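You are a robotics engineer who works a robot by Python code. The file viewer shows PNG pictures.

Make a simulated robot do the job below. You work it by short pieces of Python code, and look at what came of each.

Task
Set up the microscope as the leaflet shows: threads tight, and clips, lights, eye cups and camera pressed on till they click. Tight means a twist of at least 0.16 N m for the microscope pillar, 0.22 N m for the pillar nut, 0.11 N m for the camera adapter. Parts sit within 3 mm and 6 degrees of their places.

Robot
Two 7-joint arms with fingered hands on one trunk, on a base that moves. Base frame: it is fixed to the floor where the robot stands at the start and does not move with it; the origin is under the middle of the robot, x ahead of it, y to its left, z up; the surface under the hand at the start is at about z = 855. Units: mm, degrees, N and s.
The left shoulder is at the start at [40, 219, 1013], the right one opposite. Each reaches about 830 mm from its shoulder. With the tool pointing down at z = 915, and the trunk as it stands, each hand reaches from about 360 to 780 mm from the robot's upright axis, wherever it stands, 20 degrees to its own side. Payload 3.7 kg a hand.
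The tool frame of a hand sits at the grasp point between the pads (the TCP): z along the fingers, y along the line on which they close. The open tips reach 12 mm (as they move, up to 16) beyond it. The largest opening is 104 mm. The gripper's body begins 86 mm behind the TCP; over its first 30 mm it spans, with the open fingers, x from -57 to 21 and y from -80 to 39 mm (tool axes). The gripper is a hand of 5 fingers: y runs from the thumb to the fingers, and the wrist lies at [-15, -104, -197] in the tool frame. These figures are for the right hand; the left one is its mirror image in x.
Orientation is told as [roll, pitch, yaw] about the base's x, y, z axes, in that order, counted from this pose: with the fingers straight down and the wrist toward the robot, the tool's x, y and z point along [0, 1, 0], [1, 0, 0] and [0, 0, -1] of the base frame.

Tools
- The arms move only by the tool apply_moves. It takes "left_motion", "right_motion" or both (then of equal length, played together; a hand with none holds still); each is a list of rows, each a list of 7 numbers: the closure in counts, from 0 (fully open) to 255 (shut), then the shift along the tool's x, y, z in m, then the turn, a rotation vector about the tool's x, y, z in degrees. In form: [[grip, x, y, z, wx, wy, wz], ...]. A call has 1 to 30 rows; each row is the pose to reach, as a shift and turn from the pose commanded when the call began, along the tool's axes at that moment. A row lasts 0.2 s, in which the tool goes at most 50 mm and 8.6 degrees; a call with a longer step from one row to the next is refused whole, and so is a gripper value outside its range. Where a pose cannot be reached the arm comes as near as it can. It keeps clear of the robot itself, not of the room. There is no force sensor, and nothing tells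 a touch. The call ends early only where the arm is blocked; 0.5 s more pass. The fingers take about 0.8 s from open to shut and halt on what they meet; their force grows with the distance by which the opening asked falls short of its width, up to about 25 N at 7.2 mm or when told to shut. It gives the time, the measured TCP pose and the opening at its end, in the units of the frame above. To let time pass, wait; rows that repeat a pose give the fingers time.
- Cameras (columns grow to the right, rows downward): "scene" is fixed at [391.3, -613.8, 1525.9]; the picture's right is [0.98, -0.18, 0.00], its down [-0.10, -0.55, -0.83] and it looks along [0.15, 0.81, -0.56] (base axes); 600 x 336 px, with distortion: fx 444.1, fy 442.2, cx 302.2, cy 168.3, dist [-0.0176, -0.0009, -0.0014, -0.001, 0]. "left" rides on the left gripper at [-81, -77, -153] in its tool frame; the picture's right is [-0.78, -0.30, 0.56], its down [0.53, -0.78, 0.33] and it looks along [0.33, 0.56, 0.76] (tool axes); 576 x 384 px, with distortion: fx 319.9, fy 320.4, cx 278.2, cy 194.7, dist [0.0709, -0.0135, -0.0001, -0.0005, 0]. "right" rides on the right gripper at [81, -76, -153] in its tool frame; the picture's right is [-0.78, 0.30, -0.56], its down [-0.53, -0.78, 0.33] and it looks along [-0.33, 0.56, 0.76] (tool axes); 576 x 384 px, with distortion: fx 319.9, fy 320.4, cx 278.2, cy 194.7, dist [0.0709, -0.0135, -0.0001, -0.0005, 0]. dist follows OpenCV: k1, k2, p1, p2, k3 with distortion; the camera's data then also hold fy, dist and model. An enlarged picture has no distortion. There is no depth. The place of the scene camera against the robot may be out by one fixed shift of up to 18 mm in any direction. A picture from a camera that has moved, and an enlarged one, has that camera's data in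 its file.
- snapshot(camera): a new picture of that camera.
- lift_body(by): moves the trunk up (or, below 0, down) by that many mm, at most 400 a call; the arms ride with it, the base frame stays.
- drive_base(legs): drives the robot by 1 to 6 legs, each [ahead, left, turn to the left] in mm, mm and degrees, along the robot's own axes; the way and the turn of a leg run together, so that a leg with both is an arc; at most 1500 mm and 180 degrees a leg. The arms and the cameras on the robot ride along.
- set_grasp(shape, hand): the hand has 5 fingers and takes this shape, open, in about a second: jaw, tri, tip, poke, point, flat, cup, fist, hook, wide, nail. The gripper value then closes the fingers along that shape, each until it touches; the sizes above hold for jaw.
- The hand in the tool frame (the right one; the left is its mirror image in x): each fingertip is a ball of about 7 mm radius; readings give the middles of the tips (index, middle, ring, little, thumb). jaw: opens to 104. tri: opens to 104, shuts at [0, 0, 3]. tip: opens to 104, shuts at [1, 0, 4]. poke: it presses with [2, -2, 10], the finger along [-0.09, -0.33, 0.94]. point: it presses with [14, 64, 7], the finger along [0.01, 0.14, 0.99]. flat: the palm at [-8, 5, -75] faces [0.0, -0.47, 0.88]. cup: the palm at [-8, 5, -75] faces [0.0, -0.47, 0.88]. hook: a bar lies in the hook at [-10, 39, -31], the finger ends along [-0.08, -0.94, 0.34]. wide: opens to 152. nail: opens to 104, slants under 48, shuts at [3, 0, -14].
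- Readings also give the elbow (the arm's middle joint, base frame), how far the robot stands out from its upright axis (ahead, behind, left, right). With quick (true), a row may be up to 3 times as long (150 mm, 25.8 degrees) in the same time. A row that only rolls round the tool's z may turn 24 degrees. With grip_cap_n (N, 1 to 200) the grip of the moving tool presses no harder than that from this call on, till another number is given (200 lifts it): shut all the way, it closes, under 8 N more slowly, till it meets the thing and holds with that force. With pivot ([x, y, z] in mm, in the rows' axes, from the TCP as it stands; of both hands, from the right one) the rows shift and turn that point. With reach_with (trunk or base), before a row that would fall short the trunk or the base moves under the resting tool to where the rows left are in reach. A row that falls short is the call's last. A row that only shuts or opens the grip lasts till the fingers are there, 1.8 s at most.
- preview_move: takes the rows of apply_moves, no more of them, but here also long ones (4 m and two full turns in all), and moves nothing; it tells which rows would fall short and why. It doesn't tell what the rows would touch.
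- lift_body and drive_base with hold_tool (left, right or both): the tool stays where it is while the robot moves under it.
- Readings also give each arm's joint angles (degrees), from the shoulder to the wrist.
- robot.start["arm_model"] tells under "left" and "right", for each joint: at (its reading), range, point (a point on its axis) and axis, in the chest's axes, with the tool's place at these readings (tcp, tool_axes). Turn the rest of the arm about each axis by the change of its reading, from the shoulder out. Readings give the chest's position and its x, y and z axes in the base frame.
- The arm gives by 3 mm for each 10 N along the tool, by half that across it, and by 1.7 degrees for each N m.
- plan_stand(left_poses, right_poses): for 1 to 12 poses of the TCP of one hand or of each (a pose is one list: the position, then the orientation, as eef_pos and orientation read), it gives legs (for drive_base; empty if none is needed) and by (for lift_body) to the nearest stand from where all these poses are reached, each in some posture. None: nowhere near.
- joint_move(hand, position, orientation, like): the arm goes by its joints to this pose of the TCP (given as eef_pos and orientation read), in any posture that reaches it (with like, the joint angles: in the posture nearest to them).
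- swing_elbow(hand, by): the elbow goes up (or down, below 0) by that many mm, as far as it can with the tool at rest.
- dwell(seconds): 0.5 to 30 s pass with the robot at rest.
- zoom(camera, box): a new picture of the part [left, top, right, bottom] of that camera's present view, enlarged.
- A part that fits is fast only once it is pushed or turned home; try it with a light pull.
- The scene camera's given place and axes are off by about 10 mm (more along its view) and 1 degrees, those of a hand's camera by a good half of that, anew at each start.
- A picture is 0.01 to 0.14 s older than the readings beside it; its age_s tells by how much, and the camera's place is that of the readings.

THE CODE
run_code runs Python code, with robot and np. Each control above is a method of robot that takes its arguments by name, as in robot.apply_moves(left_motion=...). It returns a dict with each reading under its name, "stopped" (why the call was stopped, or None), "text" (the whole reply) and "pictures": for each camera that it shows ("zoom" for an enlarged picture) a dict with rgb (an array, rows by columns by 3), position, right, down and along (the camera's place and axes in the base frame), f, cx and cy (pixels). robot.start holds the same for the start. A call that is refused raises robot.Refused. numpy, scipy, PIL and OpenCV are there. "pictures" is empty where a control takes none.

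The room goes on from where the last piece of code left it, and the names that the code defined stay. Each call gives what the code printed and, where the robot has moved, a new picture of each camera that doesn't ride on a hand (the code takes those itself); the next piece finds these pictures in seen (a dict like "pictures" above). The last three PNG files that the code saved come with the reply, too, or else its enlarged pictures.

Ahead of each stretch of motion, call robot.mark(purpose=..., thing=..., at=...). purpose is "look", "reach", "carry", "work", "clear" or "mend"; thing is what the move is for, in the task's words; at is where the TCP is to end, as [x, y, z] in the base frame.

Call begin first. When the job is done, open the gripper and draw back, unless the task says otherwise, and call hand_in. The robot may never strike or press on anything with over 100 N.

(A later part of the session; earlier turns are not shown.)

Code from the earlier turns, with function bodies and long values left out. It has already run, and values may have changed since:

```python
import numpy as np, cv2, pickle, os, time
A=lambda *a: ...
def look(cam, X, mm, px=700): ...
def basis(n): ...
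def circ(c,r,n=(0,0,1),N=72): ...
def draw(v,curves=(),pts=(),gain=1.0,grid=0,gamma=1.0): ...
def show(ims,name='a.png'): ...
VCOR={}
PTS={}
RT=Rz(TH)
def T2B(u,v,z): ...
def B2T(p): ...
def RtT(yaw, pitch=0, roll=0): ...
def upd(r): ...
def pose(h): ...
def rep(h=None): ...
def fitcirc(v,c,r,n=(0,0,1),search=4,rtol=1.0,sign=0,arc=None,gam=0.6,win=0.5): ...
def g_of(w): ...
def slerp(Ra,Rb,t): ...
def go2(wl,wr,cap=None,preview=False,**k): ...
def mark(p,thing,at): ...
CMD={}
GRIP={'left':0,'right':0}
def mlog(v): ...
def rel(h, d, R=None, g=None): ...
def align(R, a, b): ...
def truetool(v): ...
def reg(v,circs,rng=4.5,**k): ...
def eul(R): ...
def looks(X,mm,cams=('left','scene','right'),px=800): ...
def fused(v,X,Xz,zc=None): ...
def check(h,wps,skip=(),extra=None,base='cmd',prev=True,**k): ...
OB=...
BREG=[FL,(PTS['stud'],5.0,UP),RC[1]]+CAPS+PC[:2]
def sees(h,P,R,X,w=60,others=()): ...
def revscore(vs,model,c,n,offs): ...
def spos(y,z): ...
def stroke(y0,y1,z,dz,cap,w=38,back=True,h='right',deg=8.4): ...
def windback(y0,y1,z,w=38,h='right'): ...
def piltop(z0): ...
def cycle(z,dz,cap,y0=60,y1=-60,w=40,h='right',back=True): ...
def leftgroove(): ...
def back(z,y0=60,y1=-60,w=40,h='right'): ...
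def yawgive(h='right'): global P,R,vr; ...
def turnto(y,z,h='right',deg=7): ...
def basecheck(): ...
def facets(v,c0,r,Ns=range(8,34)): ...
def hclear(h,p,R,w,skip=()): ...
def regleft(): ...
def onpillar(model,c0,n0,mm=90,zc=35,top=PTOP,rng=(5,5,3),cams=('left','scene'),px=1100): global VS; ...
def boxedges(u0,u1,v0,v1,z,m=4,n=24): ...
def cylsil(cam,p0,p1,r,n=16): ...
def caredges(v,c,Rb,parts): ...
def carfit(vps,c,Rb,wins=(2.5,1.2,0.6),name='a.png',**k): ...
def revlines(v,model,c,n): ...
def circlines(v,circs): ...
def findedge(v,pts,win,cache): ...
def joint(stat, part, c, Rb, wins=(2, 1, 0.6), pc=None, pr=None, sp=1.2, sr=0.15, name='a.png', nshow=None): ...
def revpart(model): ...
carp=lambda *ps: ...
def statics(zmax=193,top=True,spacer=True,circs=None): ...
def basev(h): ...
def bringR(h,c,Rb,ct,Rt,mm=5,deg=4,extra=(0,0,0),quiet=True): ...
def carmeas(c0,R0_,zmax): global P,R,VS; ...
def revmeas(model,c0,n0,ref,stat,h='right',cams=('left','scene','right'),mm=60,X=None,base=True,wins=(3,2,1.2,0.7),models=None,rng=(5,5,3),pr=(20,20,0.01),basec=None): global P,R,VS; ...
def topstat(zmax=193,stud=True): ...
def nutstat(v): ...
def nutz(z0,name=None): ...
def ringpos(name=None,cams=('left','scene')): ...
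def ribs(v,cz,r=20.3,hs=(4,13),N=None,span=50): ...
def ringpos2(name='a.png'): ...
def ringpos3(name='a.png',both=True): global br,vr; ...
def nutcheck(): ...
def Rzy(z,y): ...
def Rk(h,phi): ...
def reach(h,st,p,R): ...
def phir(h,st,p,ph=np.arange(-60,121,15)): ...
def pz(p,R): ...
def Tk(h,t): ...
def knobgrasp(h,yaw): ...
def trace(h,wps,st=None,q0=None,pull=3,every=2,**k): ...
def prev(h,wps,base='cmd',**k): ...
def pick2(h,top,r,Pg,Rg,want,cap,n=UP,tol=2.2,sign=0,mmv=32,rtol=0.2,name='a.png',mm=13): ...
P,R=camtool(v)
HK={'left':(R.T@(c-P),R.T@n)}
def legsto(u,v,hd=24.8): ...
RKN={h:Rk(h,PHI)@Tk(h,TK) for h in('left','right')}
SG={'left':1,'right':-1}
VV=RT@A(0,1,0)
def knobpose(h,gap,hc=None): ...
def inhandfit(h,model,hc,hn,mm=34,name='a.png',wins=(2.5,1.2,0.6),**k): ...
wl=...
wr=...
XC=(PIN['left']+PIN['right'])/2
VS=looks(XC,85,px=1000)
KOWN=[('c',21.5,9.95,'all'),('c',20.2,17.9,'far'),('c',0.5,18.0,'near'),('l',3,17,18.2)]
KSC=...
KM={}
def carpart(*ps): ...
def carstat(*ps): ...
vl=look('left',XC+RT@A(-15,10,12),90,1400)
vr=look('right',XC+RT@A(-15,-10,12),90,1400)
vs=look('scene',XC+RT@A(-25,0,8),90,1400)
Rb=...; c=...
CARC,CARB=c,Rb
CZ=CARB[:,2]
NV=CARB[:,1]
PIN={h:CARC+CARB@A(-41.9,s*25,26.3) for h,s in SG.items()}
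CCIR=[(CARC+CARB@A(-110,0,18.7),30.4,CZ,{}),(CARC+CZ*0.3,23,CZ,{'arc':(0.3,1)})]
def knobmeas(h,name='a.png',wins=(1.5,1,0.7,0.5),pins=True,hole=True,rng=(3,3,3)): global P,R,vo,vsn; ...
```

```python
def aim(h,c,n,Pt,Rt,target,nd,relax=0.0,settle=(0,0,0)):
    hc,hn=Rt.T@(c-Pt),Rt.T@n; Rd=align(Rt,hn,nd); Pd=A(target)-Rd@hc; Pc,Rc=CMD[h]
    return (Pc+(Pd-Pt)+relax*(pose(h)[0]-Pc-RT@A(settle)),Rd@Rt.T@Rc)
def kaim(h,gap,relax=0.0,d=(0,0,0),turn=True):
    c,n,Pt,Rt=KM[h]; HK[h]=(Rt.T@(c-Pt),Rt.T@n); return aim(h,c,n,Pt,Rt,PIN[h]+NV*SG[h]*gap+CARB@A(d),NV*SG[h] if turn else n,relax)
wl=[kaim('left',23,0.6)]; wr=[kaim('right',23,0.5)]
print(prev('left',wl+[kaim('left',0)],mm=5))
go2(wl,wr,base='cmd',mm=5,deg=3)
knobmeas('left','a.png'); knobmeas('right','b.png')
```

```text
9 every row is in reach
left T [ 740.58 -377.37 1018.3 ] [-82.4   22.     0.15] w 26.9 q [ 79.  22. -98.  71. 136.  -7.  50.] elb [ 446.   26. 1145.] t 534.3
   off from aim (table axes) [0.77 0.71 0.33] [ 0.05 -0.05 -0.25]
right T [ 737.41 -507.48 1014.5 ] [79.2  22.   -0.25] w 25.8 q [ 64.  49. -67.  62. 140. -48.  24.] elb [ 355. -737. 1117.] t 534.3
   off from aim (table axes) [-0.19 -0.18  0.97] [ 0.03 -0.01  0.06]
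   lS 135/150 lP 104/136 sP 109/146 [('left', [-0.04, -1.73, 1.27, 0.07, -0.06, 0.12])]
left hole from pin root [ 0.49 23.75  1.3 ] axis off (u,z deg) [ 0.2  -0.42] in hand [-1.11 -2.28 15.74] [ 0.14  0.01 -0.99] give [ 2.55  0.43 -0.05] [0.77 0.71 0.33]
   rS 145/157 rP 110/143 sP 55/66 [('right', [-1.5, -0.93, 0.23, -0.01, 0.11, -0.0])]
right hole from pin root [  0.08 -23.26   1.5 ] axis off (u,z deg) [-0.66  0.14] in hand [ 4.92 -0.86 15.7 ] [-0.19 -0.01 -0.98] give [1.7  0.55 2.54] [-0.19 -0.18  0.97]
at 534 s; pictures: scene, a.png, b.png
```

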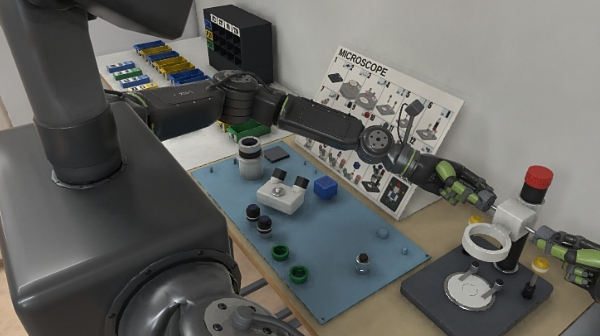

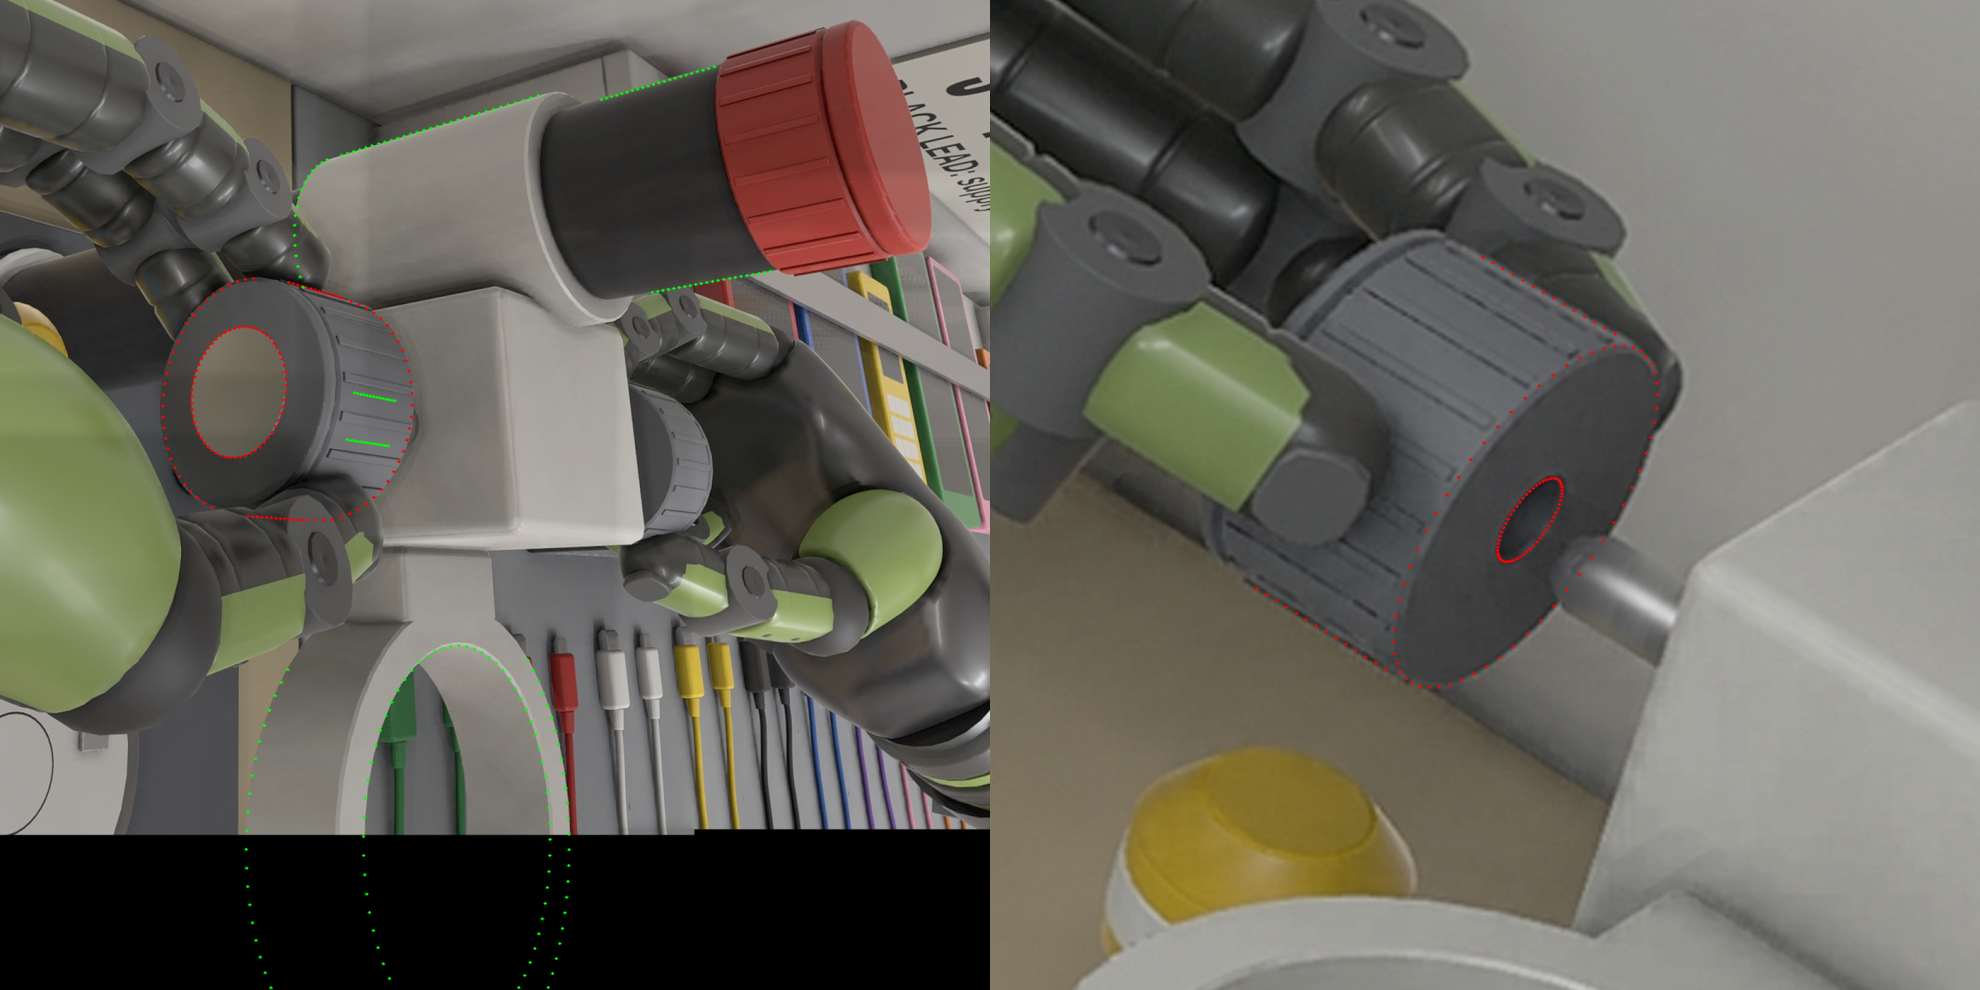

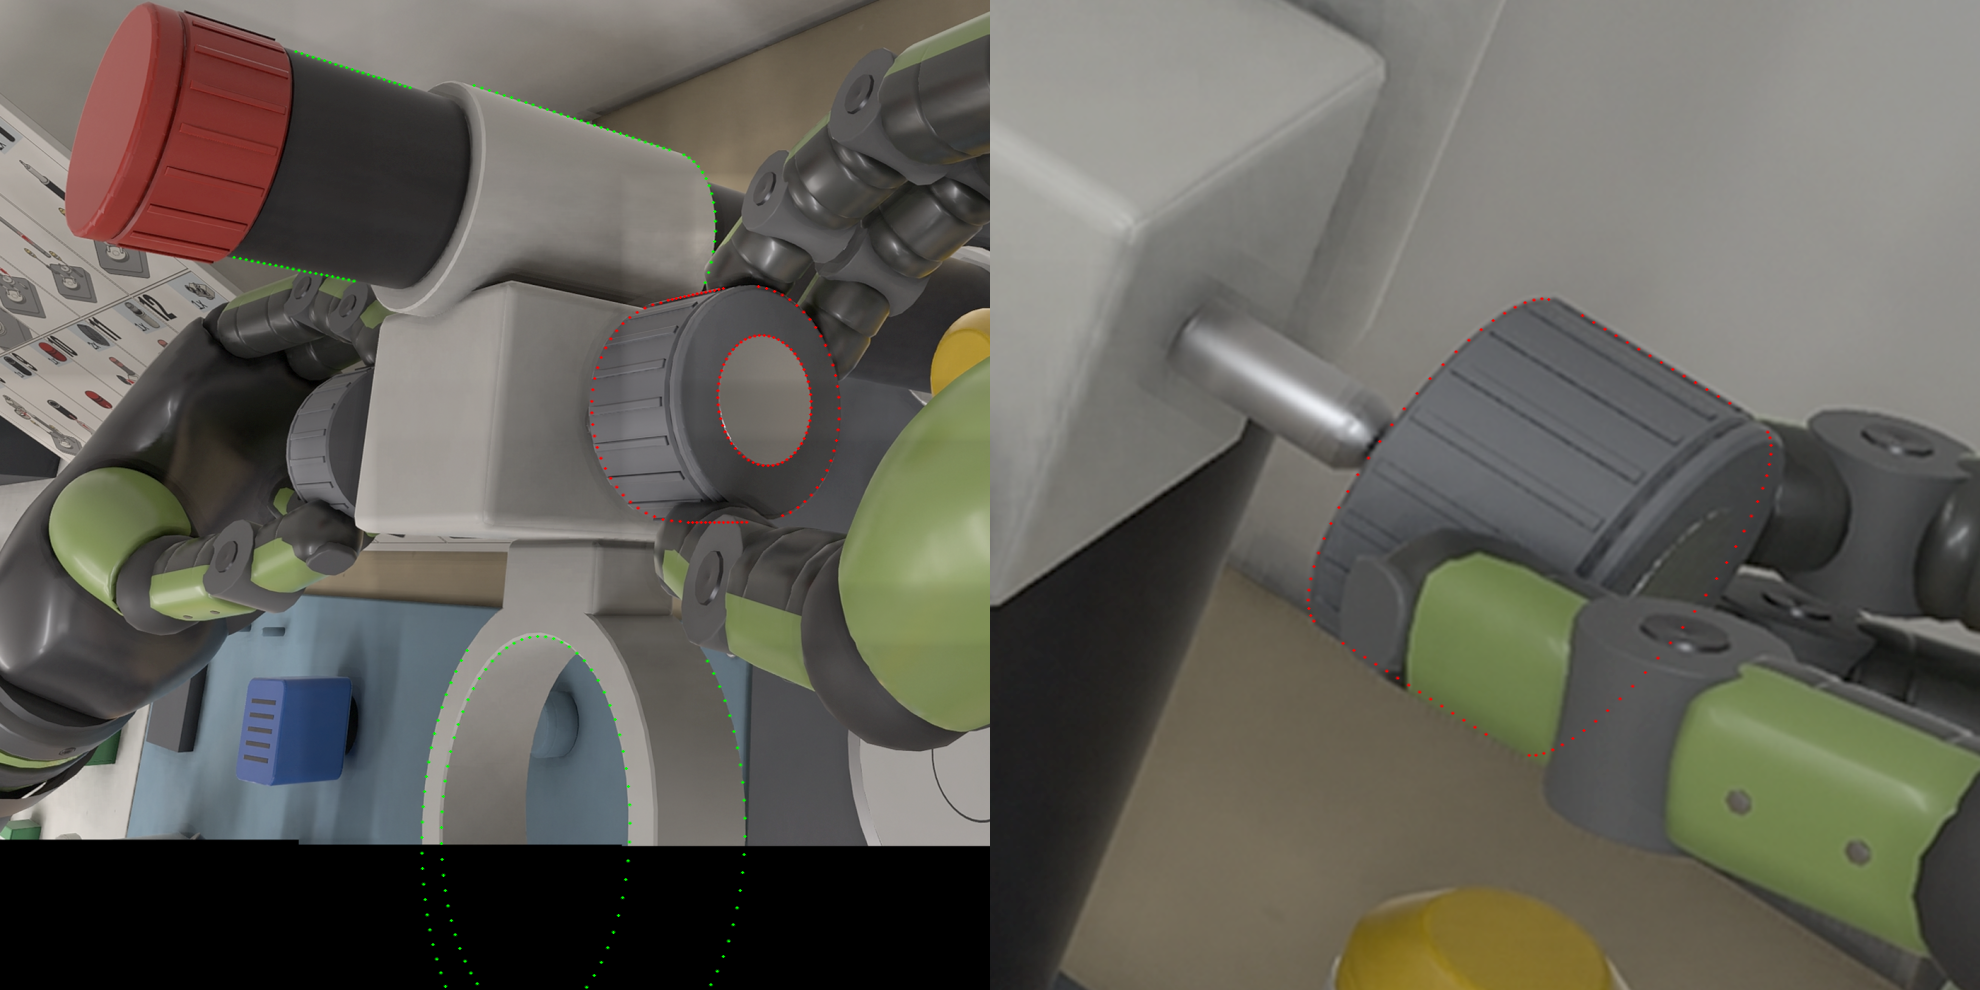

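```python
mark('work','knob',knobpose('right',0))
wl=[kaim('left',21,0.3,turn=False),kaim('left',12.5,0.3,turn=False)]; wr=[kaim('right',21,0.3,turn=False),kaim('right',12.5,0.3,turn=False)]
go2(wl,wr,base='cmd',mm=3,deg=3,blend=1)
knobmeas('left','a.png',pins=False,hole=False); knobmeas('right','b.png')
```

```text
left T [ 741.4  -386.78 1017.8 ] [-82.4   22.     0.15] w 25.8 q [ 80.  20. -99.  70. 136.  -6.  50.] elb [ 449.   20. 1145.] t 535.8
   off from aim (table axes) [1.88 2.33 1.02] [ 0.05 -0.05 -0.25]
right T [ 737.75 -496.51 1014.3 ] [79.2  22.   -0.25] w 25.7 q [ 64.  48. -67.  63. 139. -46.  25.] elb [ 357. -738. 1112.] t 535.8
   off from aim (table axes) [0.27 0.09 1.99] [ 0.03 -0.01  0.06]
   lS 131/146 lP 95/135 sP 61/74 [('left', [-0.29, -0.76, 1.57, -0.01, -0.03, 0.02])]
left hole from pin root [-0.03 12.93 -0.85] axis off (u,z deg) [-0.05  0.06] in hand [-0.01 -1.75 16.5 ] [ 0.13  0.   -0.99] give [2.26 1.25 0.3 ] [1.88 2.33 1.02]
   rS 146/152 rP 99/141 sP 61/72 [('right', [-0.87, -0.73, 0.69, -0.03, 0.09, 0.08])]
right hole from pin root [  0.66 -12.43  -0.5 ] axis off (u,z deg) [-0.78  0.65] in hand [ 4.98 -0.7  15.94] [-0.18 -0.02 -0.98] give [2.27 0.42 1.78] [0.27 0.09 1.99]
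at 536 s; pictures: scene, a.png, b.png
```

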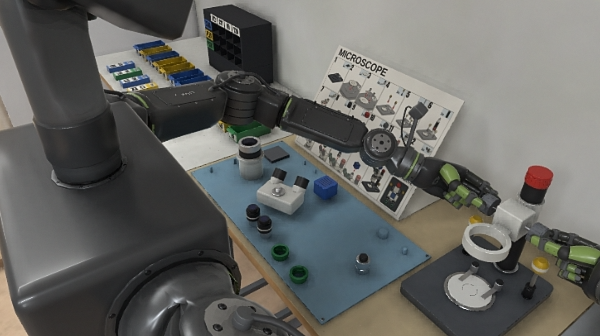

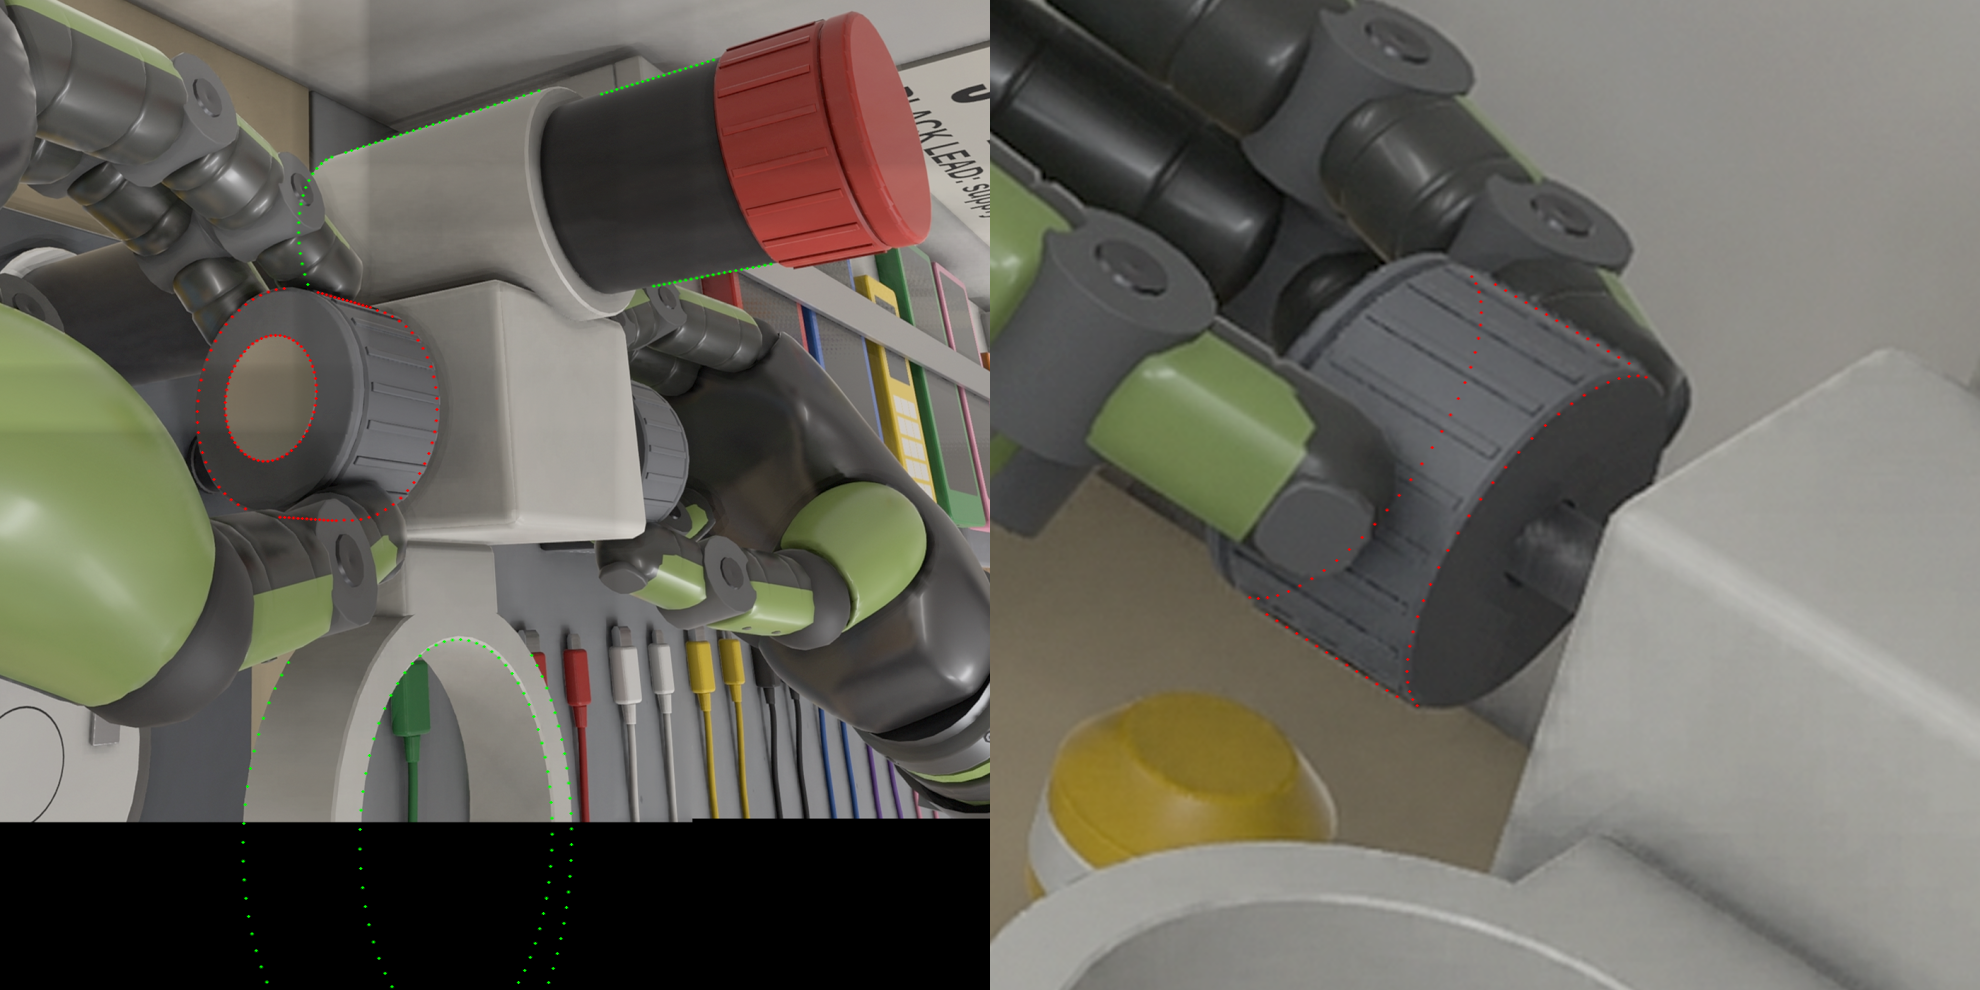

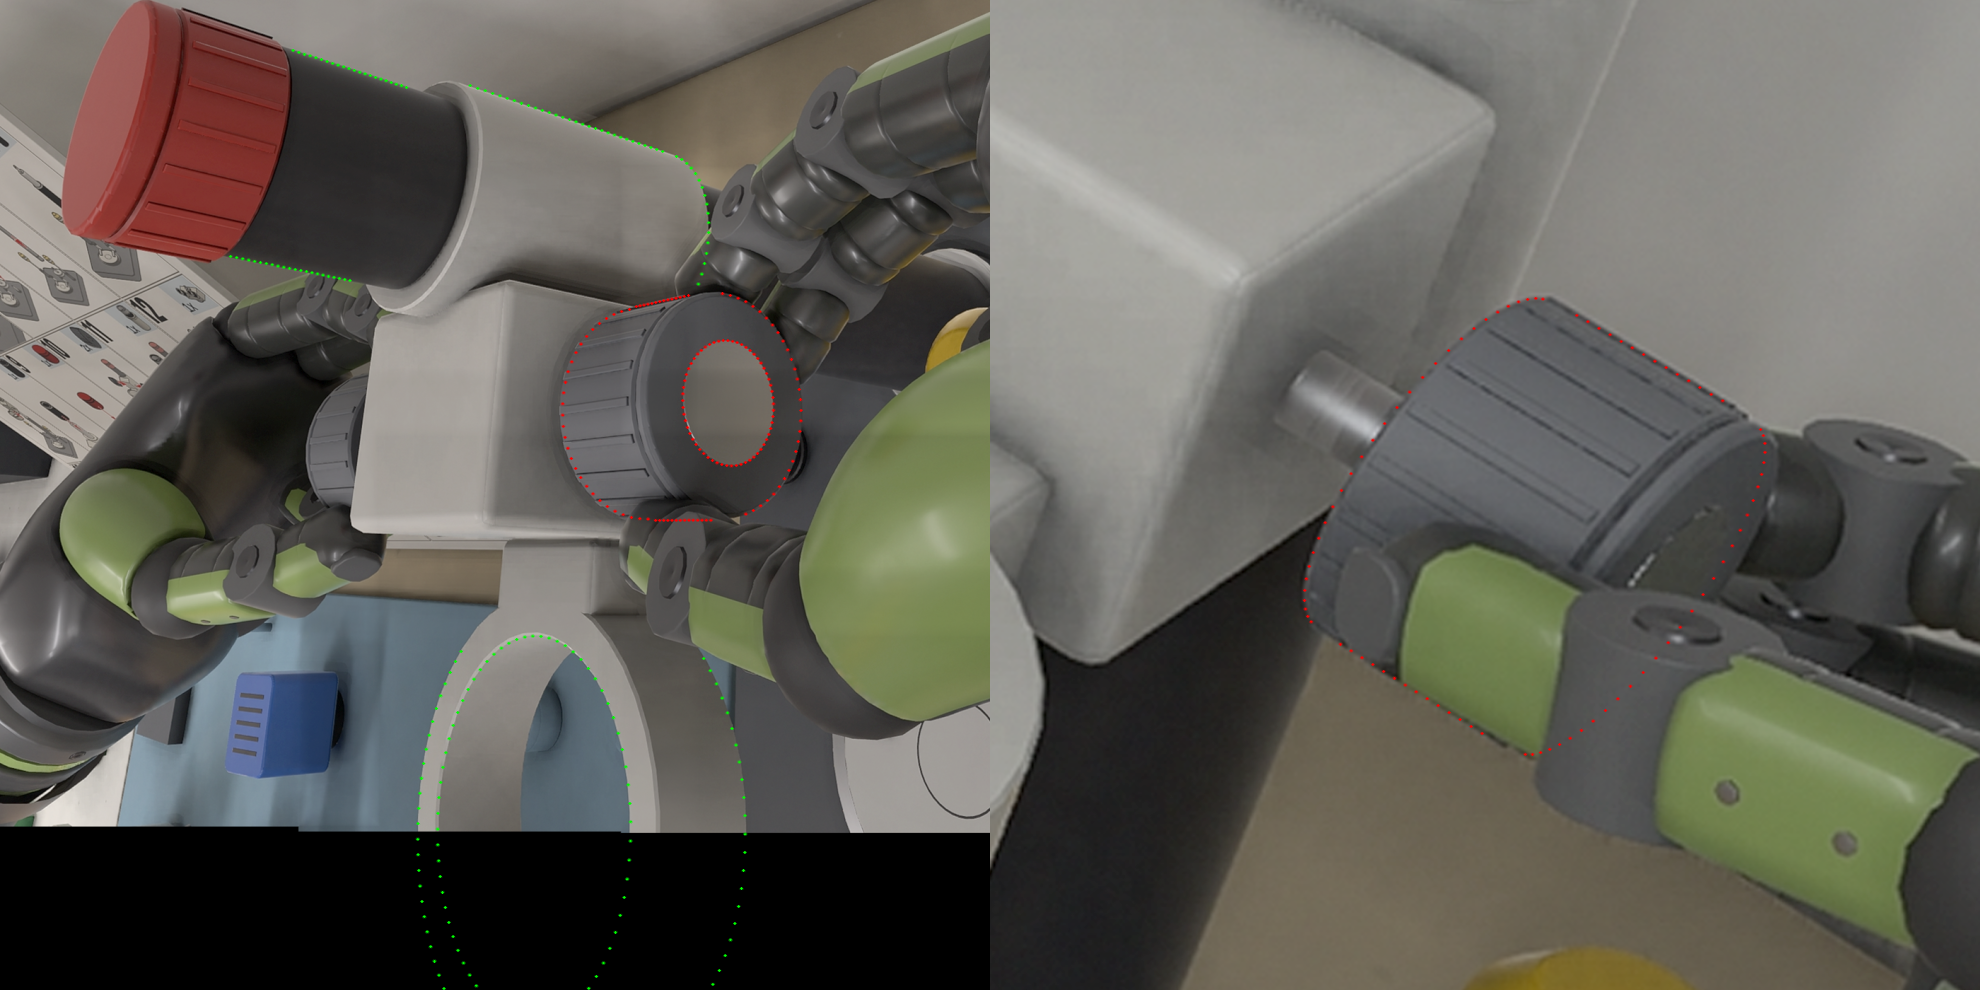

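```python
go2([rel('left',-NV*14.4+A(0,0,0.3))],[rel('right',NV*13.9+A(0,0,0.2))],base='cmd',mm=4)
KSC['lhid']=[('c',0.4,18,'near'),('l',3,17,18.2),('c',20.2,17.9,'near')]
_s=KSC['left']; KSC['left']=KSC['lhid'][1:]
knobmeas('left','a.png',pins=False); knobmeas('right','b.png'); KSC['left']=_s
```

```text
left T [ 740.01 -401.45 1017.6 ] [-82.4   22.     0.25] w 27.2 q [  80.   18. -100.   69.  136.   -5.   52.] elb [ 453.    8. 1148.] t 537.4
   off from aim (table axes) [0.52 2.06 0.51] [ 0.05 -0.05 -0.15]
right T [ 735.51 -484.23 1013.2 ] [79.2  22.1  -0.35] w 25.6 q [ 64.  48. -68.  65. 138. -44.  27.] elb [ 360. -736. 1108.] t 537.4
   off from aim (table axes) [-2.02 -1.53  0.7 ] [ 0.03  0.09 -0.04]
   lS 124/139 lP 115/133 sP 39/49 [('left', [-0.94, -1.3, 1.18, 0.06, -0.02, -0.02])]
left hole from pin root [ 0.2   0.58 -1.  ] axis off (u,z deg) [-0.31  1.15] in hand [-0.43 -2.38 15.61] [ 0.11 -0.   -0.99] give [ 2.83  2.49 -0.89] [0.52 2.06 0.51]
   rS 138/146 rP 112/140 sP 46/69 [('right', [-1.3, -2.63, 0.33, -0.03, 0.01, -0.03])]
right hole from pin root [-0.32 -0.08 -0.4 ] axis off (u,z deg) [-0.16  0.83] in hand [ 5.12 -0.6  15.63] [-0.17 -0.01 -0.98] give [ 1.08 -0.85  1.56] [-2.02 -1.53  0.7 ]
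at 537 s; pictures: scene, a.png, b.png
```

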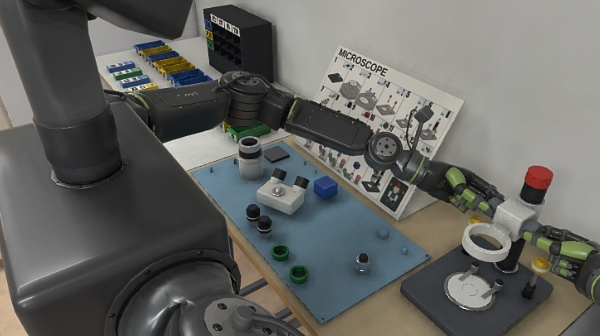

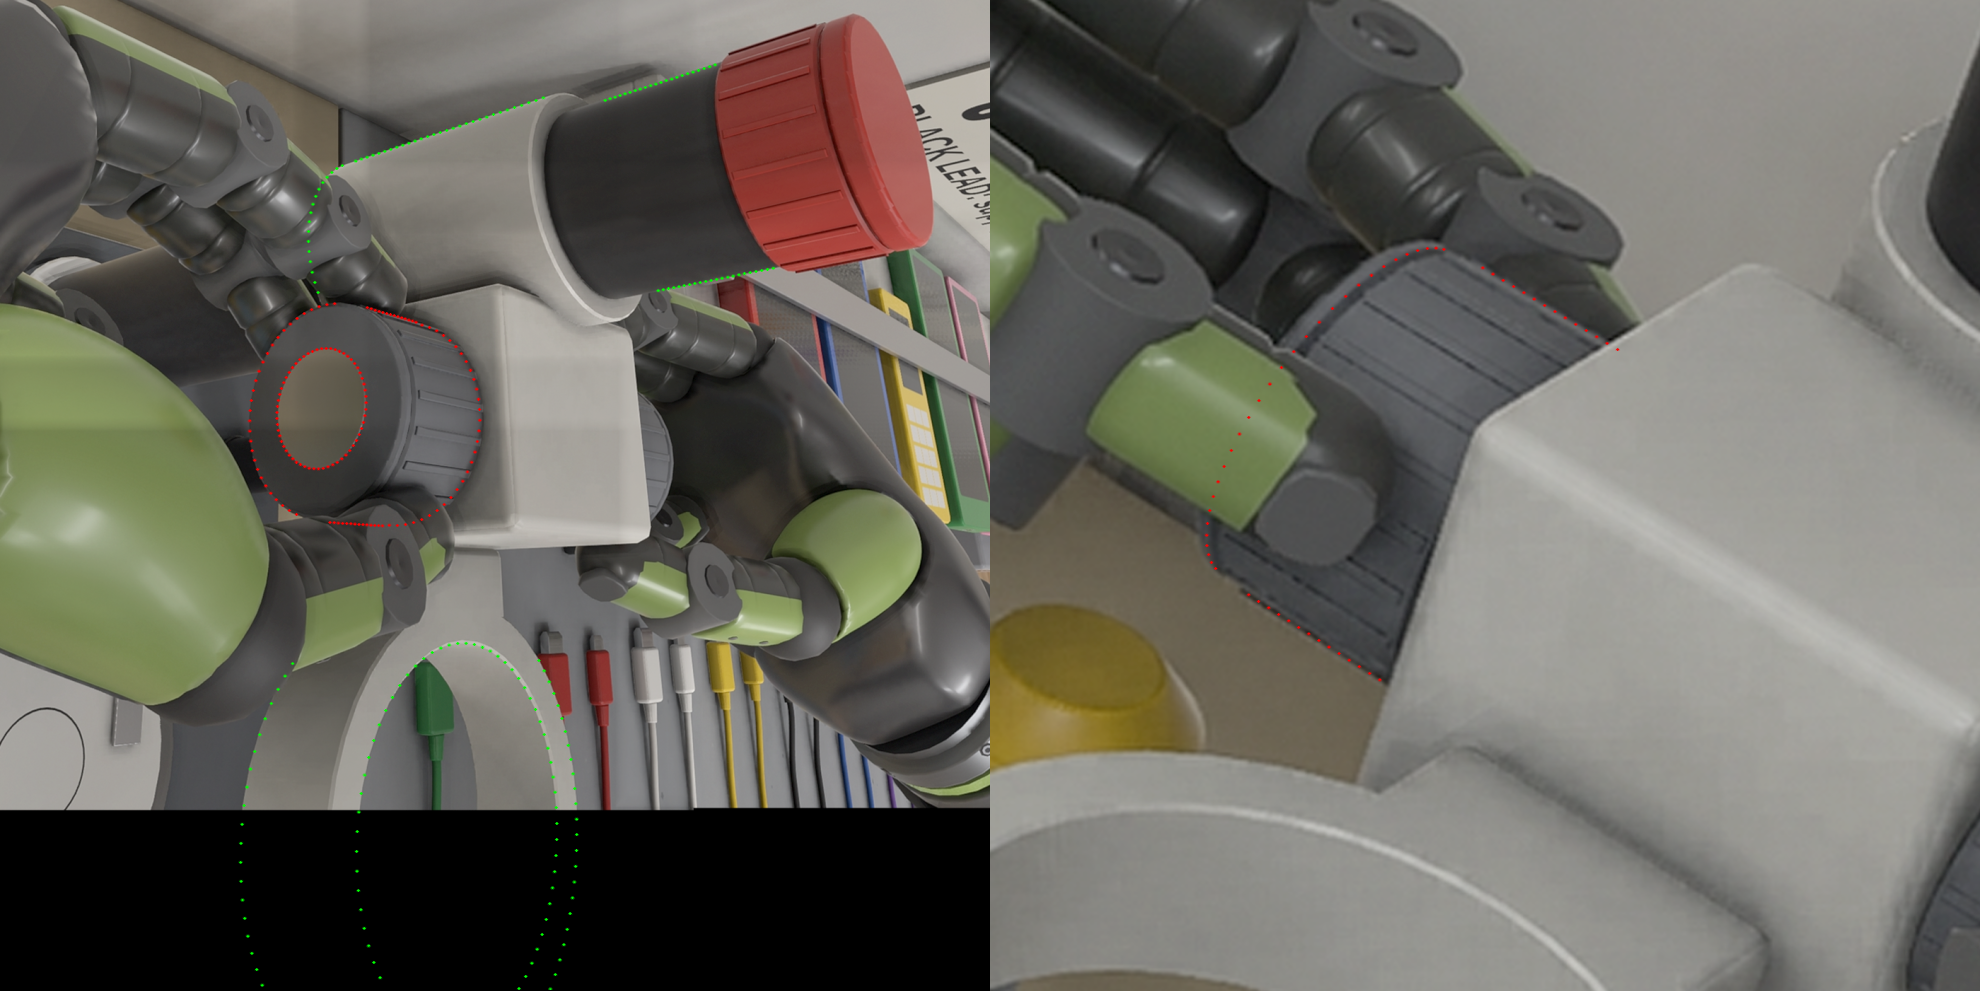

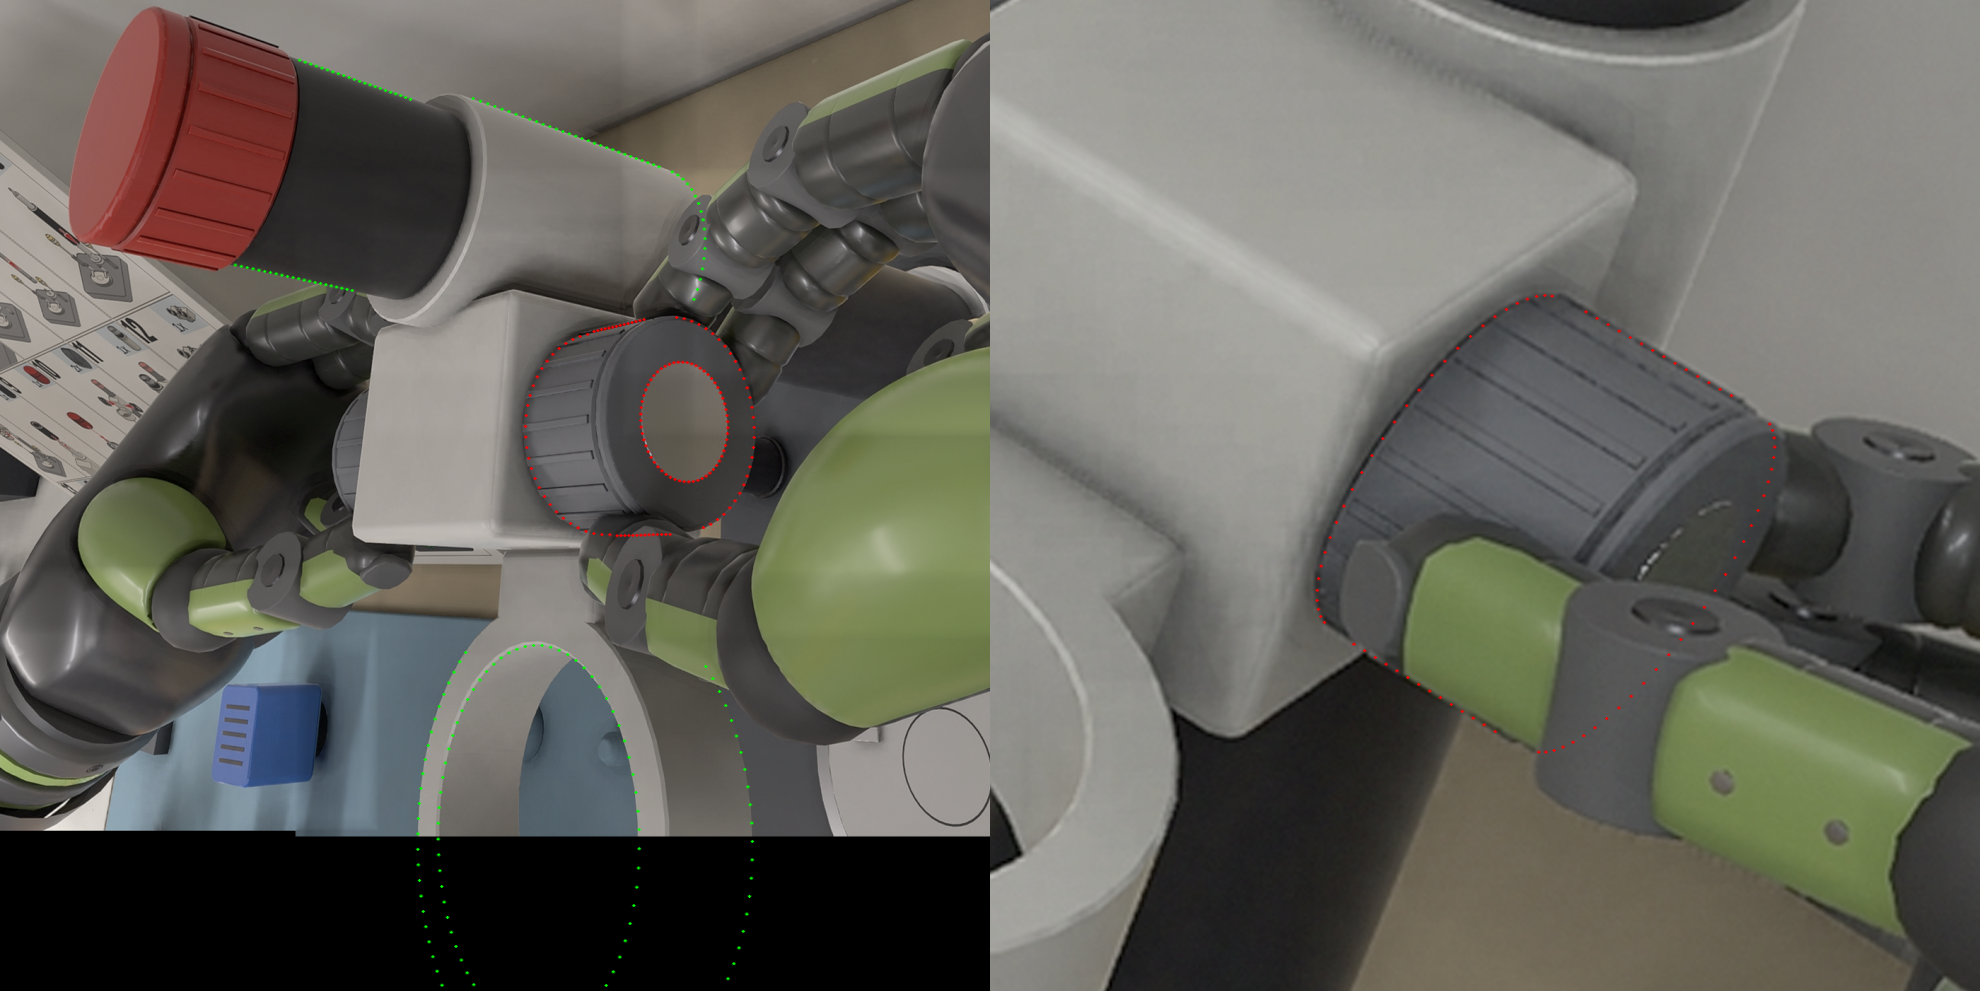

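```python
go2([rel('left',-NV*2)],[rel('right',NV*2)],base='cmd',mm=4)
go2([rel('left',NV*1.2)],[rel('right',-NV*1.5)],base='cmd',mm=4)
mark('clear','knob',CMD['right'][0]-NV*45)
r=upd(robot.apply_moves(left_motion=[[g_of(43),0,0,0,0,0,0]],right_motion=[[g_of(43),0,0,0,0,0,0]])); GRIP['left']=GRIP['right']=g_of(43); rep()
for k in('pinL','pinR'): OB.pop(k)
OB['knobL']=(740,-406,17,998,1034); OB['knobR']=(740,-478,17,998,1034)
RING=CARC+CARB@A(-110,0,18.7); print(B2T(RING))
vs=look('scene',XC,70,900); show([vs],'a.png')
for p,Rr in[((650,-580,1060),RtT(10,20,35)),((620,-570,1050),RtT(20,25,25)),((600,-560,1060),RtT(30,30,10)),((600,-560,1040),RtT(35,45,0))]:
    print(p,sees('right',T2B(*p),Rr,[RING,RING+A(0,0,60),RING+A(0,0,100),BREG[2][0]],43))
```

```text
left T [ 740.38 -401.85 1017.7 ] [-82.4   22.     0.45] w 27.3 q [  80.   18. -100.   69.  136.   -5.   52.] elb [ 455.    9. 1147.] t 537.9
   off from aim (table axes) [0.9  3.67 0.61] [ 0.05 -0.05  0.05]
right T [ 735.72 -483.77 1013.1 ] [79.3  22.1  -0.45] w 25.7 q [ 64.  48. -68.  65. 138. -44.  27.] elb [ 360. -736. 1108.] t 537.9
   off from aim (table axes) [-1.82 -3.08  0.6 ] [ 0.12  0.09 -0.18]
left T [ 740.33 -401.71 1017.7 ] [-82.2   22.     0.45] w 27.3 q [  80.   18. -100.   69.  136.   -6.   52.] elb [ 456.    7. 1148.] t 538.3
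   off from aim (table axes) [0.85 2.6  0.61] [ 0.24 -0.05 -0.02]
right T [ 735.77 -483.91 1013.  ] [79.3  21.9  -0.35] w 25.6 q [ 64.  48. -68.  65. 138. -44.  27.] elb [ 360. -736. 1108.] t 538.3
   off from aim (table axes) [-1.76 -1.71  0.5 ] [ 0.12 -0.11 -0.08]
left T [ 741.18 -403.21 1018.7 ] [-82.4   22.     0.25] w 44.2 q [  80.   18. -100.   69.  136.   -5.   52.] elb [ 457.    6. 1148.] t 539.6
right T [ 735.2  -481.55 1012.7 ] [79.2  21.9  -0.15] w 42.6 q [ 64.  48. -68.  66. 138. -44.  27.] elb [ 360. -736. 1108.] t 539.6
[ 671.21 -441.96 1009.1 ]
(650, -580, 1060) (array([ 525., -623., 1195.]), [(138, 217, 297, 53), (126, 155, 264, 62), (117, 103, 247, 69), (155, 312, 396, 41)])
(620, -570, 1050) (array([ 484., -610., 1174.]), [(178, 181, 300, 51), (187, 119, 272, 59), (194, 69, 260, 66), (163, 281, 392, 42)])
(600, -560, 1060) (array([ 445., -588., 1164.]), [(196, 180, 310, 44), (224, 126, 285, 47), (246, 84, 274, 50), (148, 273, 396, 46)])
(600, -560, 1040) (array([ 421., -586., 1094.]), [(184, 183, 300, 49), (222, 129, 289, 46), (249, 91, 289, 47), (105, 294, 363, 53)])
at 540 s; pictures: scene, a.png
```

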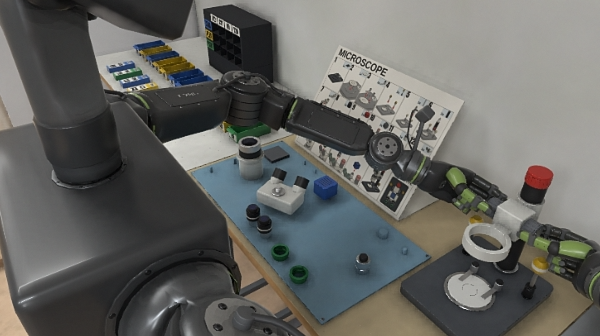

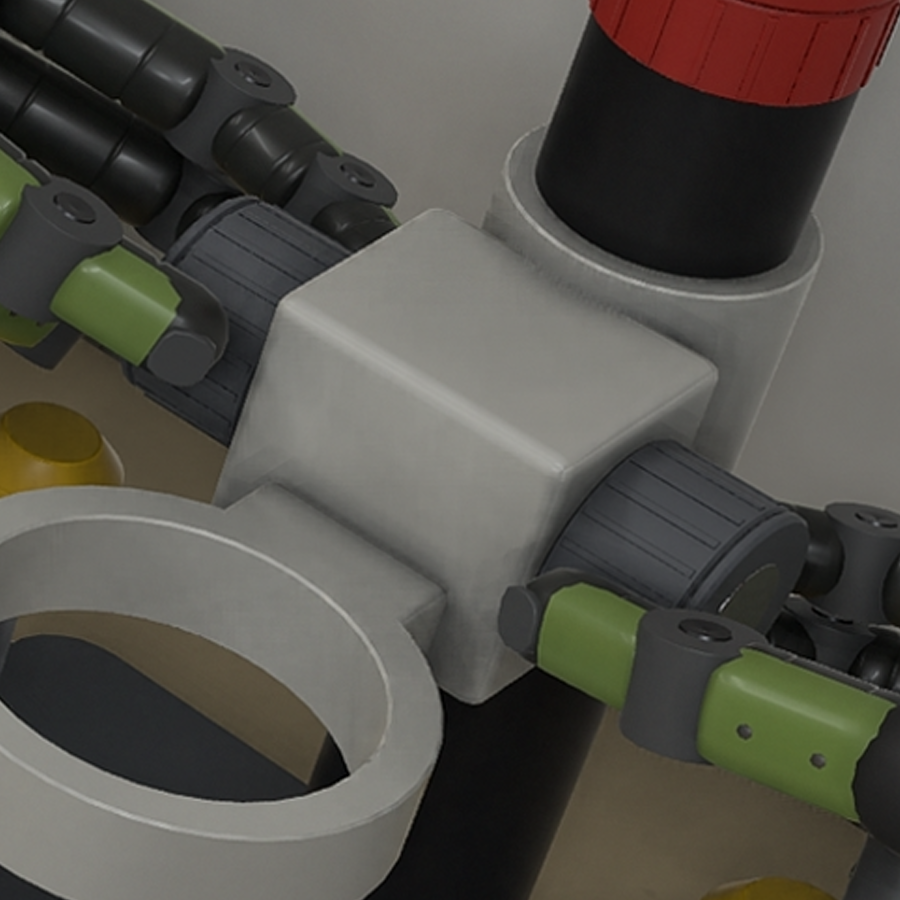

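```python
RB=RtT(-20); wantB=A(0,-1.0,3.5-11); PB=PTS['body']-RB@wantB
def out(h,d): return CMD[h][0]+NV*SG[h]*d-CMD[h][1][:,1]*1.5
wr=[(out('right',6),None,g_of(50)),(out('right',40)+A(0,0,3),None,g_of(50)),(T2B(680,-560,1045),slerp(CMD['right'][1],RtT(20,25,25),0.4)),(T2B(610,-570,1055),RtT(20,25,25))]
check('right',wr,blend=15)
for mid in[(T2B(700,-270,1040),slerp(CMD['left'][1],RB,0.4)),(T2B(700,-270,1070),slerp(CMD['left'][1],RB,0.6)),(T2B(680,-250,1060),RtT(-45,10,-20))]:
    wl=[(out('left',6),None,g_of(50)),(out('left',50),None,g_of(50)),mid,(PB+A(0,0,85)+RT@A(20,-60,0),RB,g_of(72)),(PB+A(0,0,32),RB,g_of(72))]
    print(prev('left',wl,blend=25))
```

```text
clearance right 15 rows: [('rack', (-5.9, 2, 20)), ('knobR', (0.9, 0, 8)), ('carS', (13.6, 0, 4)), ('carR', (15.9, 0, 0)), ('carB', (17.9, 0, 8)), ('ltR', (20.4, 1, 9)), ('rackw', (20.9, 3, 19)), ('spL', (23.5, 0, 8)), ('pillar', (24.1, 0, 4)), ('phone', (24.1, 3, 19))]
  12 every row is in reach
18 every row is in reach
21 every row is in reach
24 every row is in reach
at 540 s; pictures: scene
```

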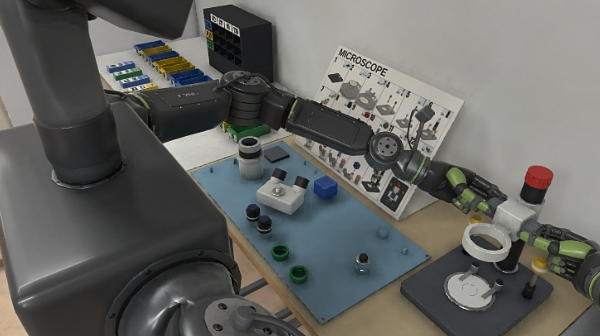

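```python
mid=(T2B(700,-270,1040),slerp(CMD['left'][1],RB,0.4))
wl=[(out('left',50),None,g_of(50)),mid,(PB+A(0,0,85)+RT@A(20,-60,0),RB,g_of(72)),(PB+A(0,0,34),RB,g_of(72))]
wr=[(out('right',40)+A(0,0,3),None,g_of(50)),(T2B(680,-560,1045),slerp(CMD['right'][1],RtT(20,25,25),0.4)),(T2B(610,-570,1055),RtT(20,25,25))]
check('left',wl,blend=25,prev=False)
go2([(out('left',14),None,g_of(50))],[(out('right',14),None,g_of(50))],base='cmd',mm=8)
mark('reach','objective body',PB)
go2(wl,wr,base='cmd',blend=25)
v=look('left',PTS['body'],50,800); mlog(v); f=fitcirc(v,PTS['body'],20,search=6,rtol=0.8); print(B2T(f[0]-PTS['body']),f[1:],fused(v,f[0],PTS['body']))
vs=look('scene',XC+RT@A(-25,0,8),90,800)
show([draw(v,[circ(f[0],f[1]),circ(f[0],26.5)],gamma=0.7),vs],'a.png')
```

```text
clearance left 42 rows: [('knobL', (-1.2, 0, 8)), ('carS', (11.7, 0, 4)), ('carB', (14.9, 0, 8)), ('carR', (18.4, 0, 0)), ('body', (18.8, 41, 0)), ('ltL', (19.6, 0, 17)), ('spL', (21.9, 0, 8)), ('pillar', (22.2, 0, 4))]
left T [ 739.39 -389.71 1018.7 ] [-82.4   22.     0.25] w 49.6 q [ 80.  20. -99.  70. 136.  -6.  52.] elb [ 452.   21. 1147.] t 540.7
   off from aim (table axes) [1.26 0.61 1.06] [ 0.05 -0.05 -0.15]
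right T [ 735.39 -496.62 1015.  ] [79.2  21.9  -0.25] w 47.9 q [ 63.  49. -67.  64. 138. -46.  26.] elb [ 354. -736. 1109.] t 540.7
   off from aim (table axes) [-0.71 -0.44  1.93] [ 0.03 -0.11  0.06]
left T [541.24 138.8  979.2 ] [ -0.2    0.   -19.75] w 70.9 q [ 119.   93. -123.  107.   92.  -50.   -7.] elb [ 159.  243. 1194.] t 545.3
   off from aim (table axes) [ 1.03  1.4  -1.47] [-0.19  0.07  0.25]
right T [ 609.67 -570.09 1056.3 ] [ 25.   -25.1   19.95] w 47.9 q [ 58.  82. -61. 108. 120. -27. -14.] elb [ 212. -824. 1179.] t 545.3
   off from aim (table axes) [-0.33 -0.09  1.3 ] [ 0.03 -0.09 -0.05]
[-0.57  0.85  0.  ] (np.float64(19.914941712643653), 1.0) (array([-1.24, -0.88, 24.92]), array([24.81, 25.03]))
at 545 s; pictures: scene, a.png
```

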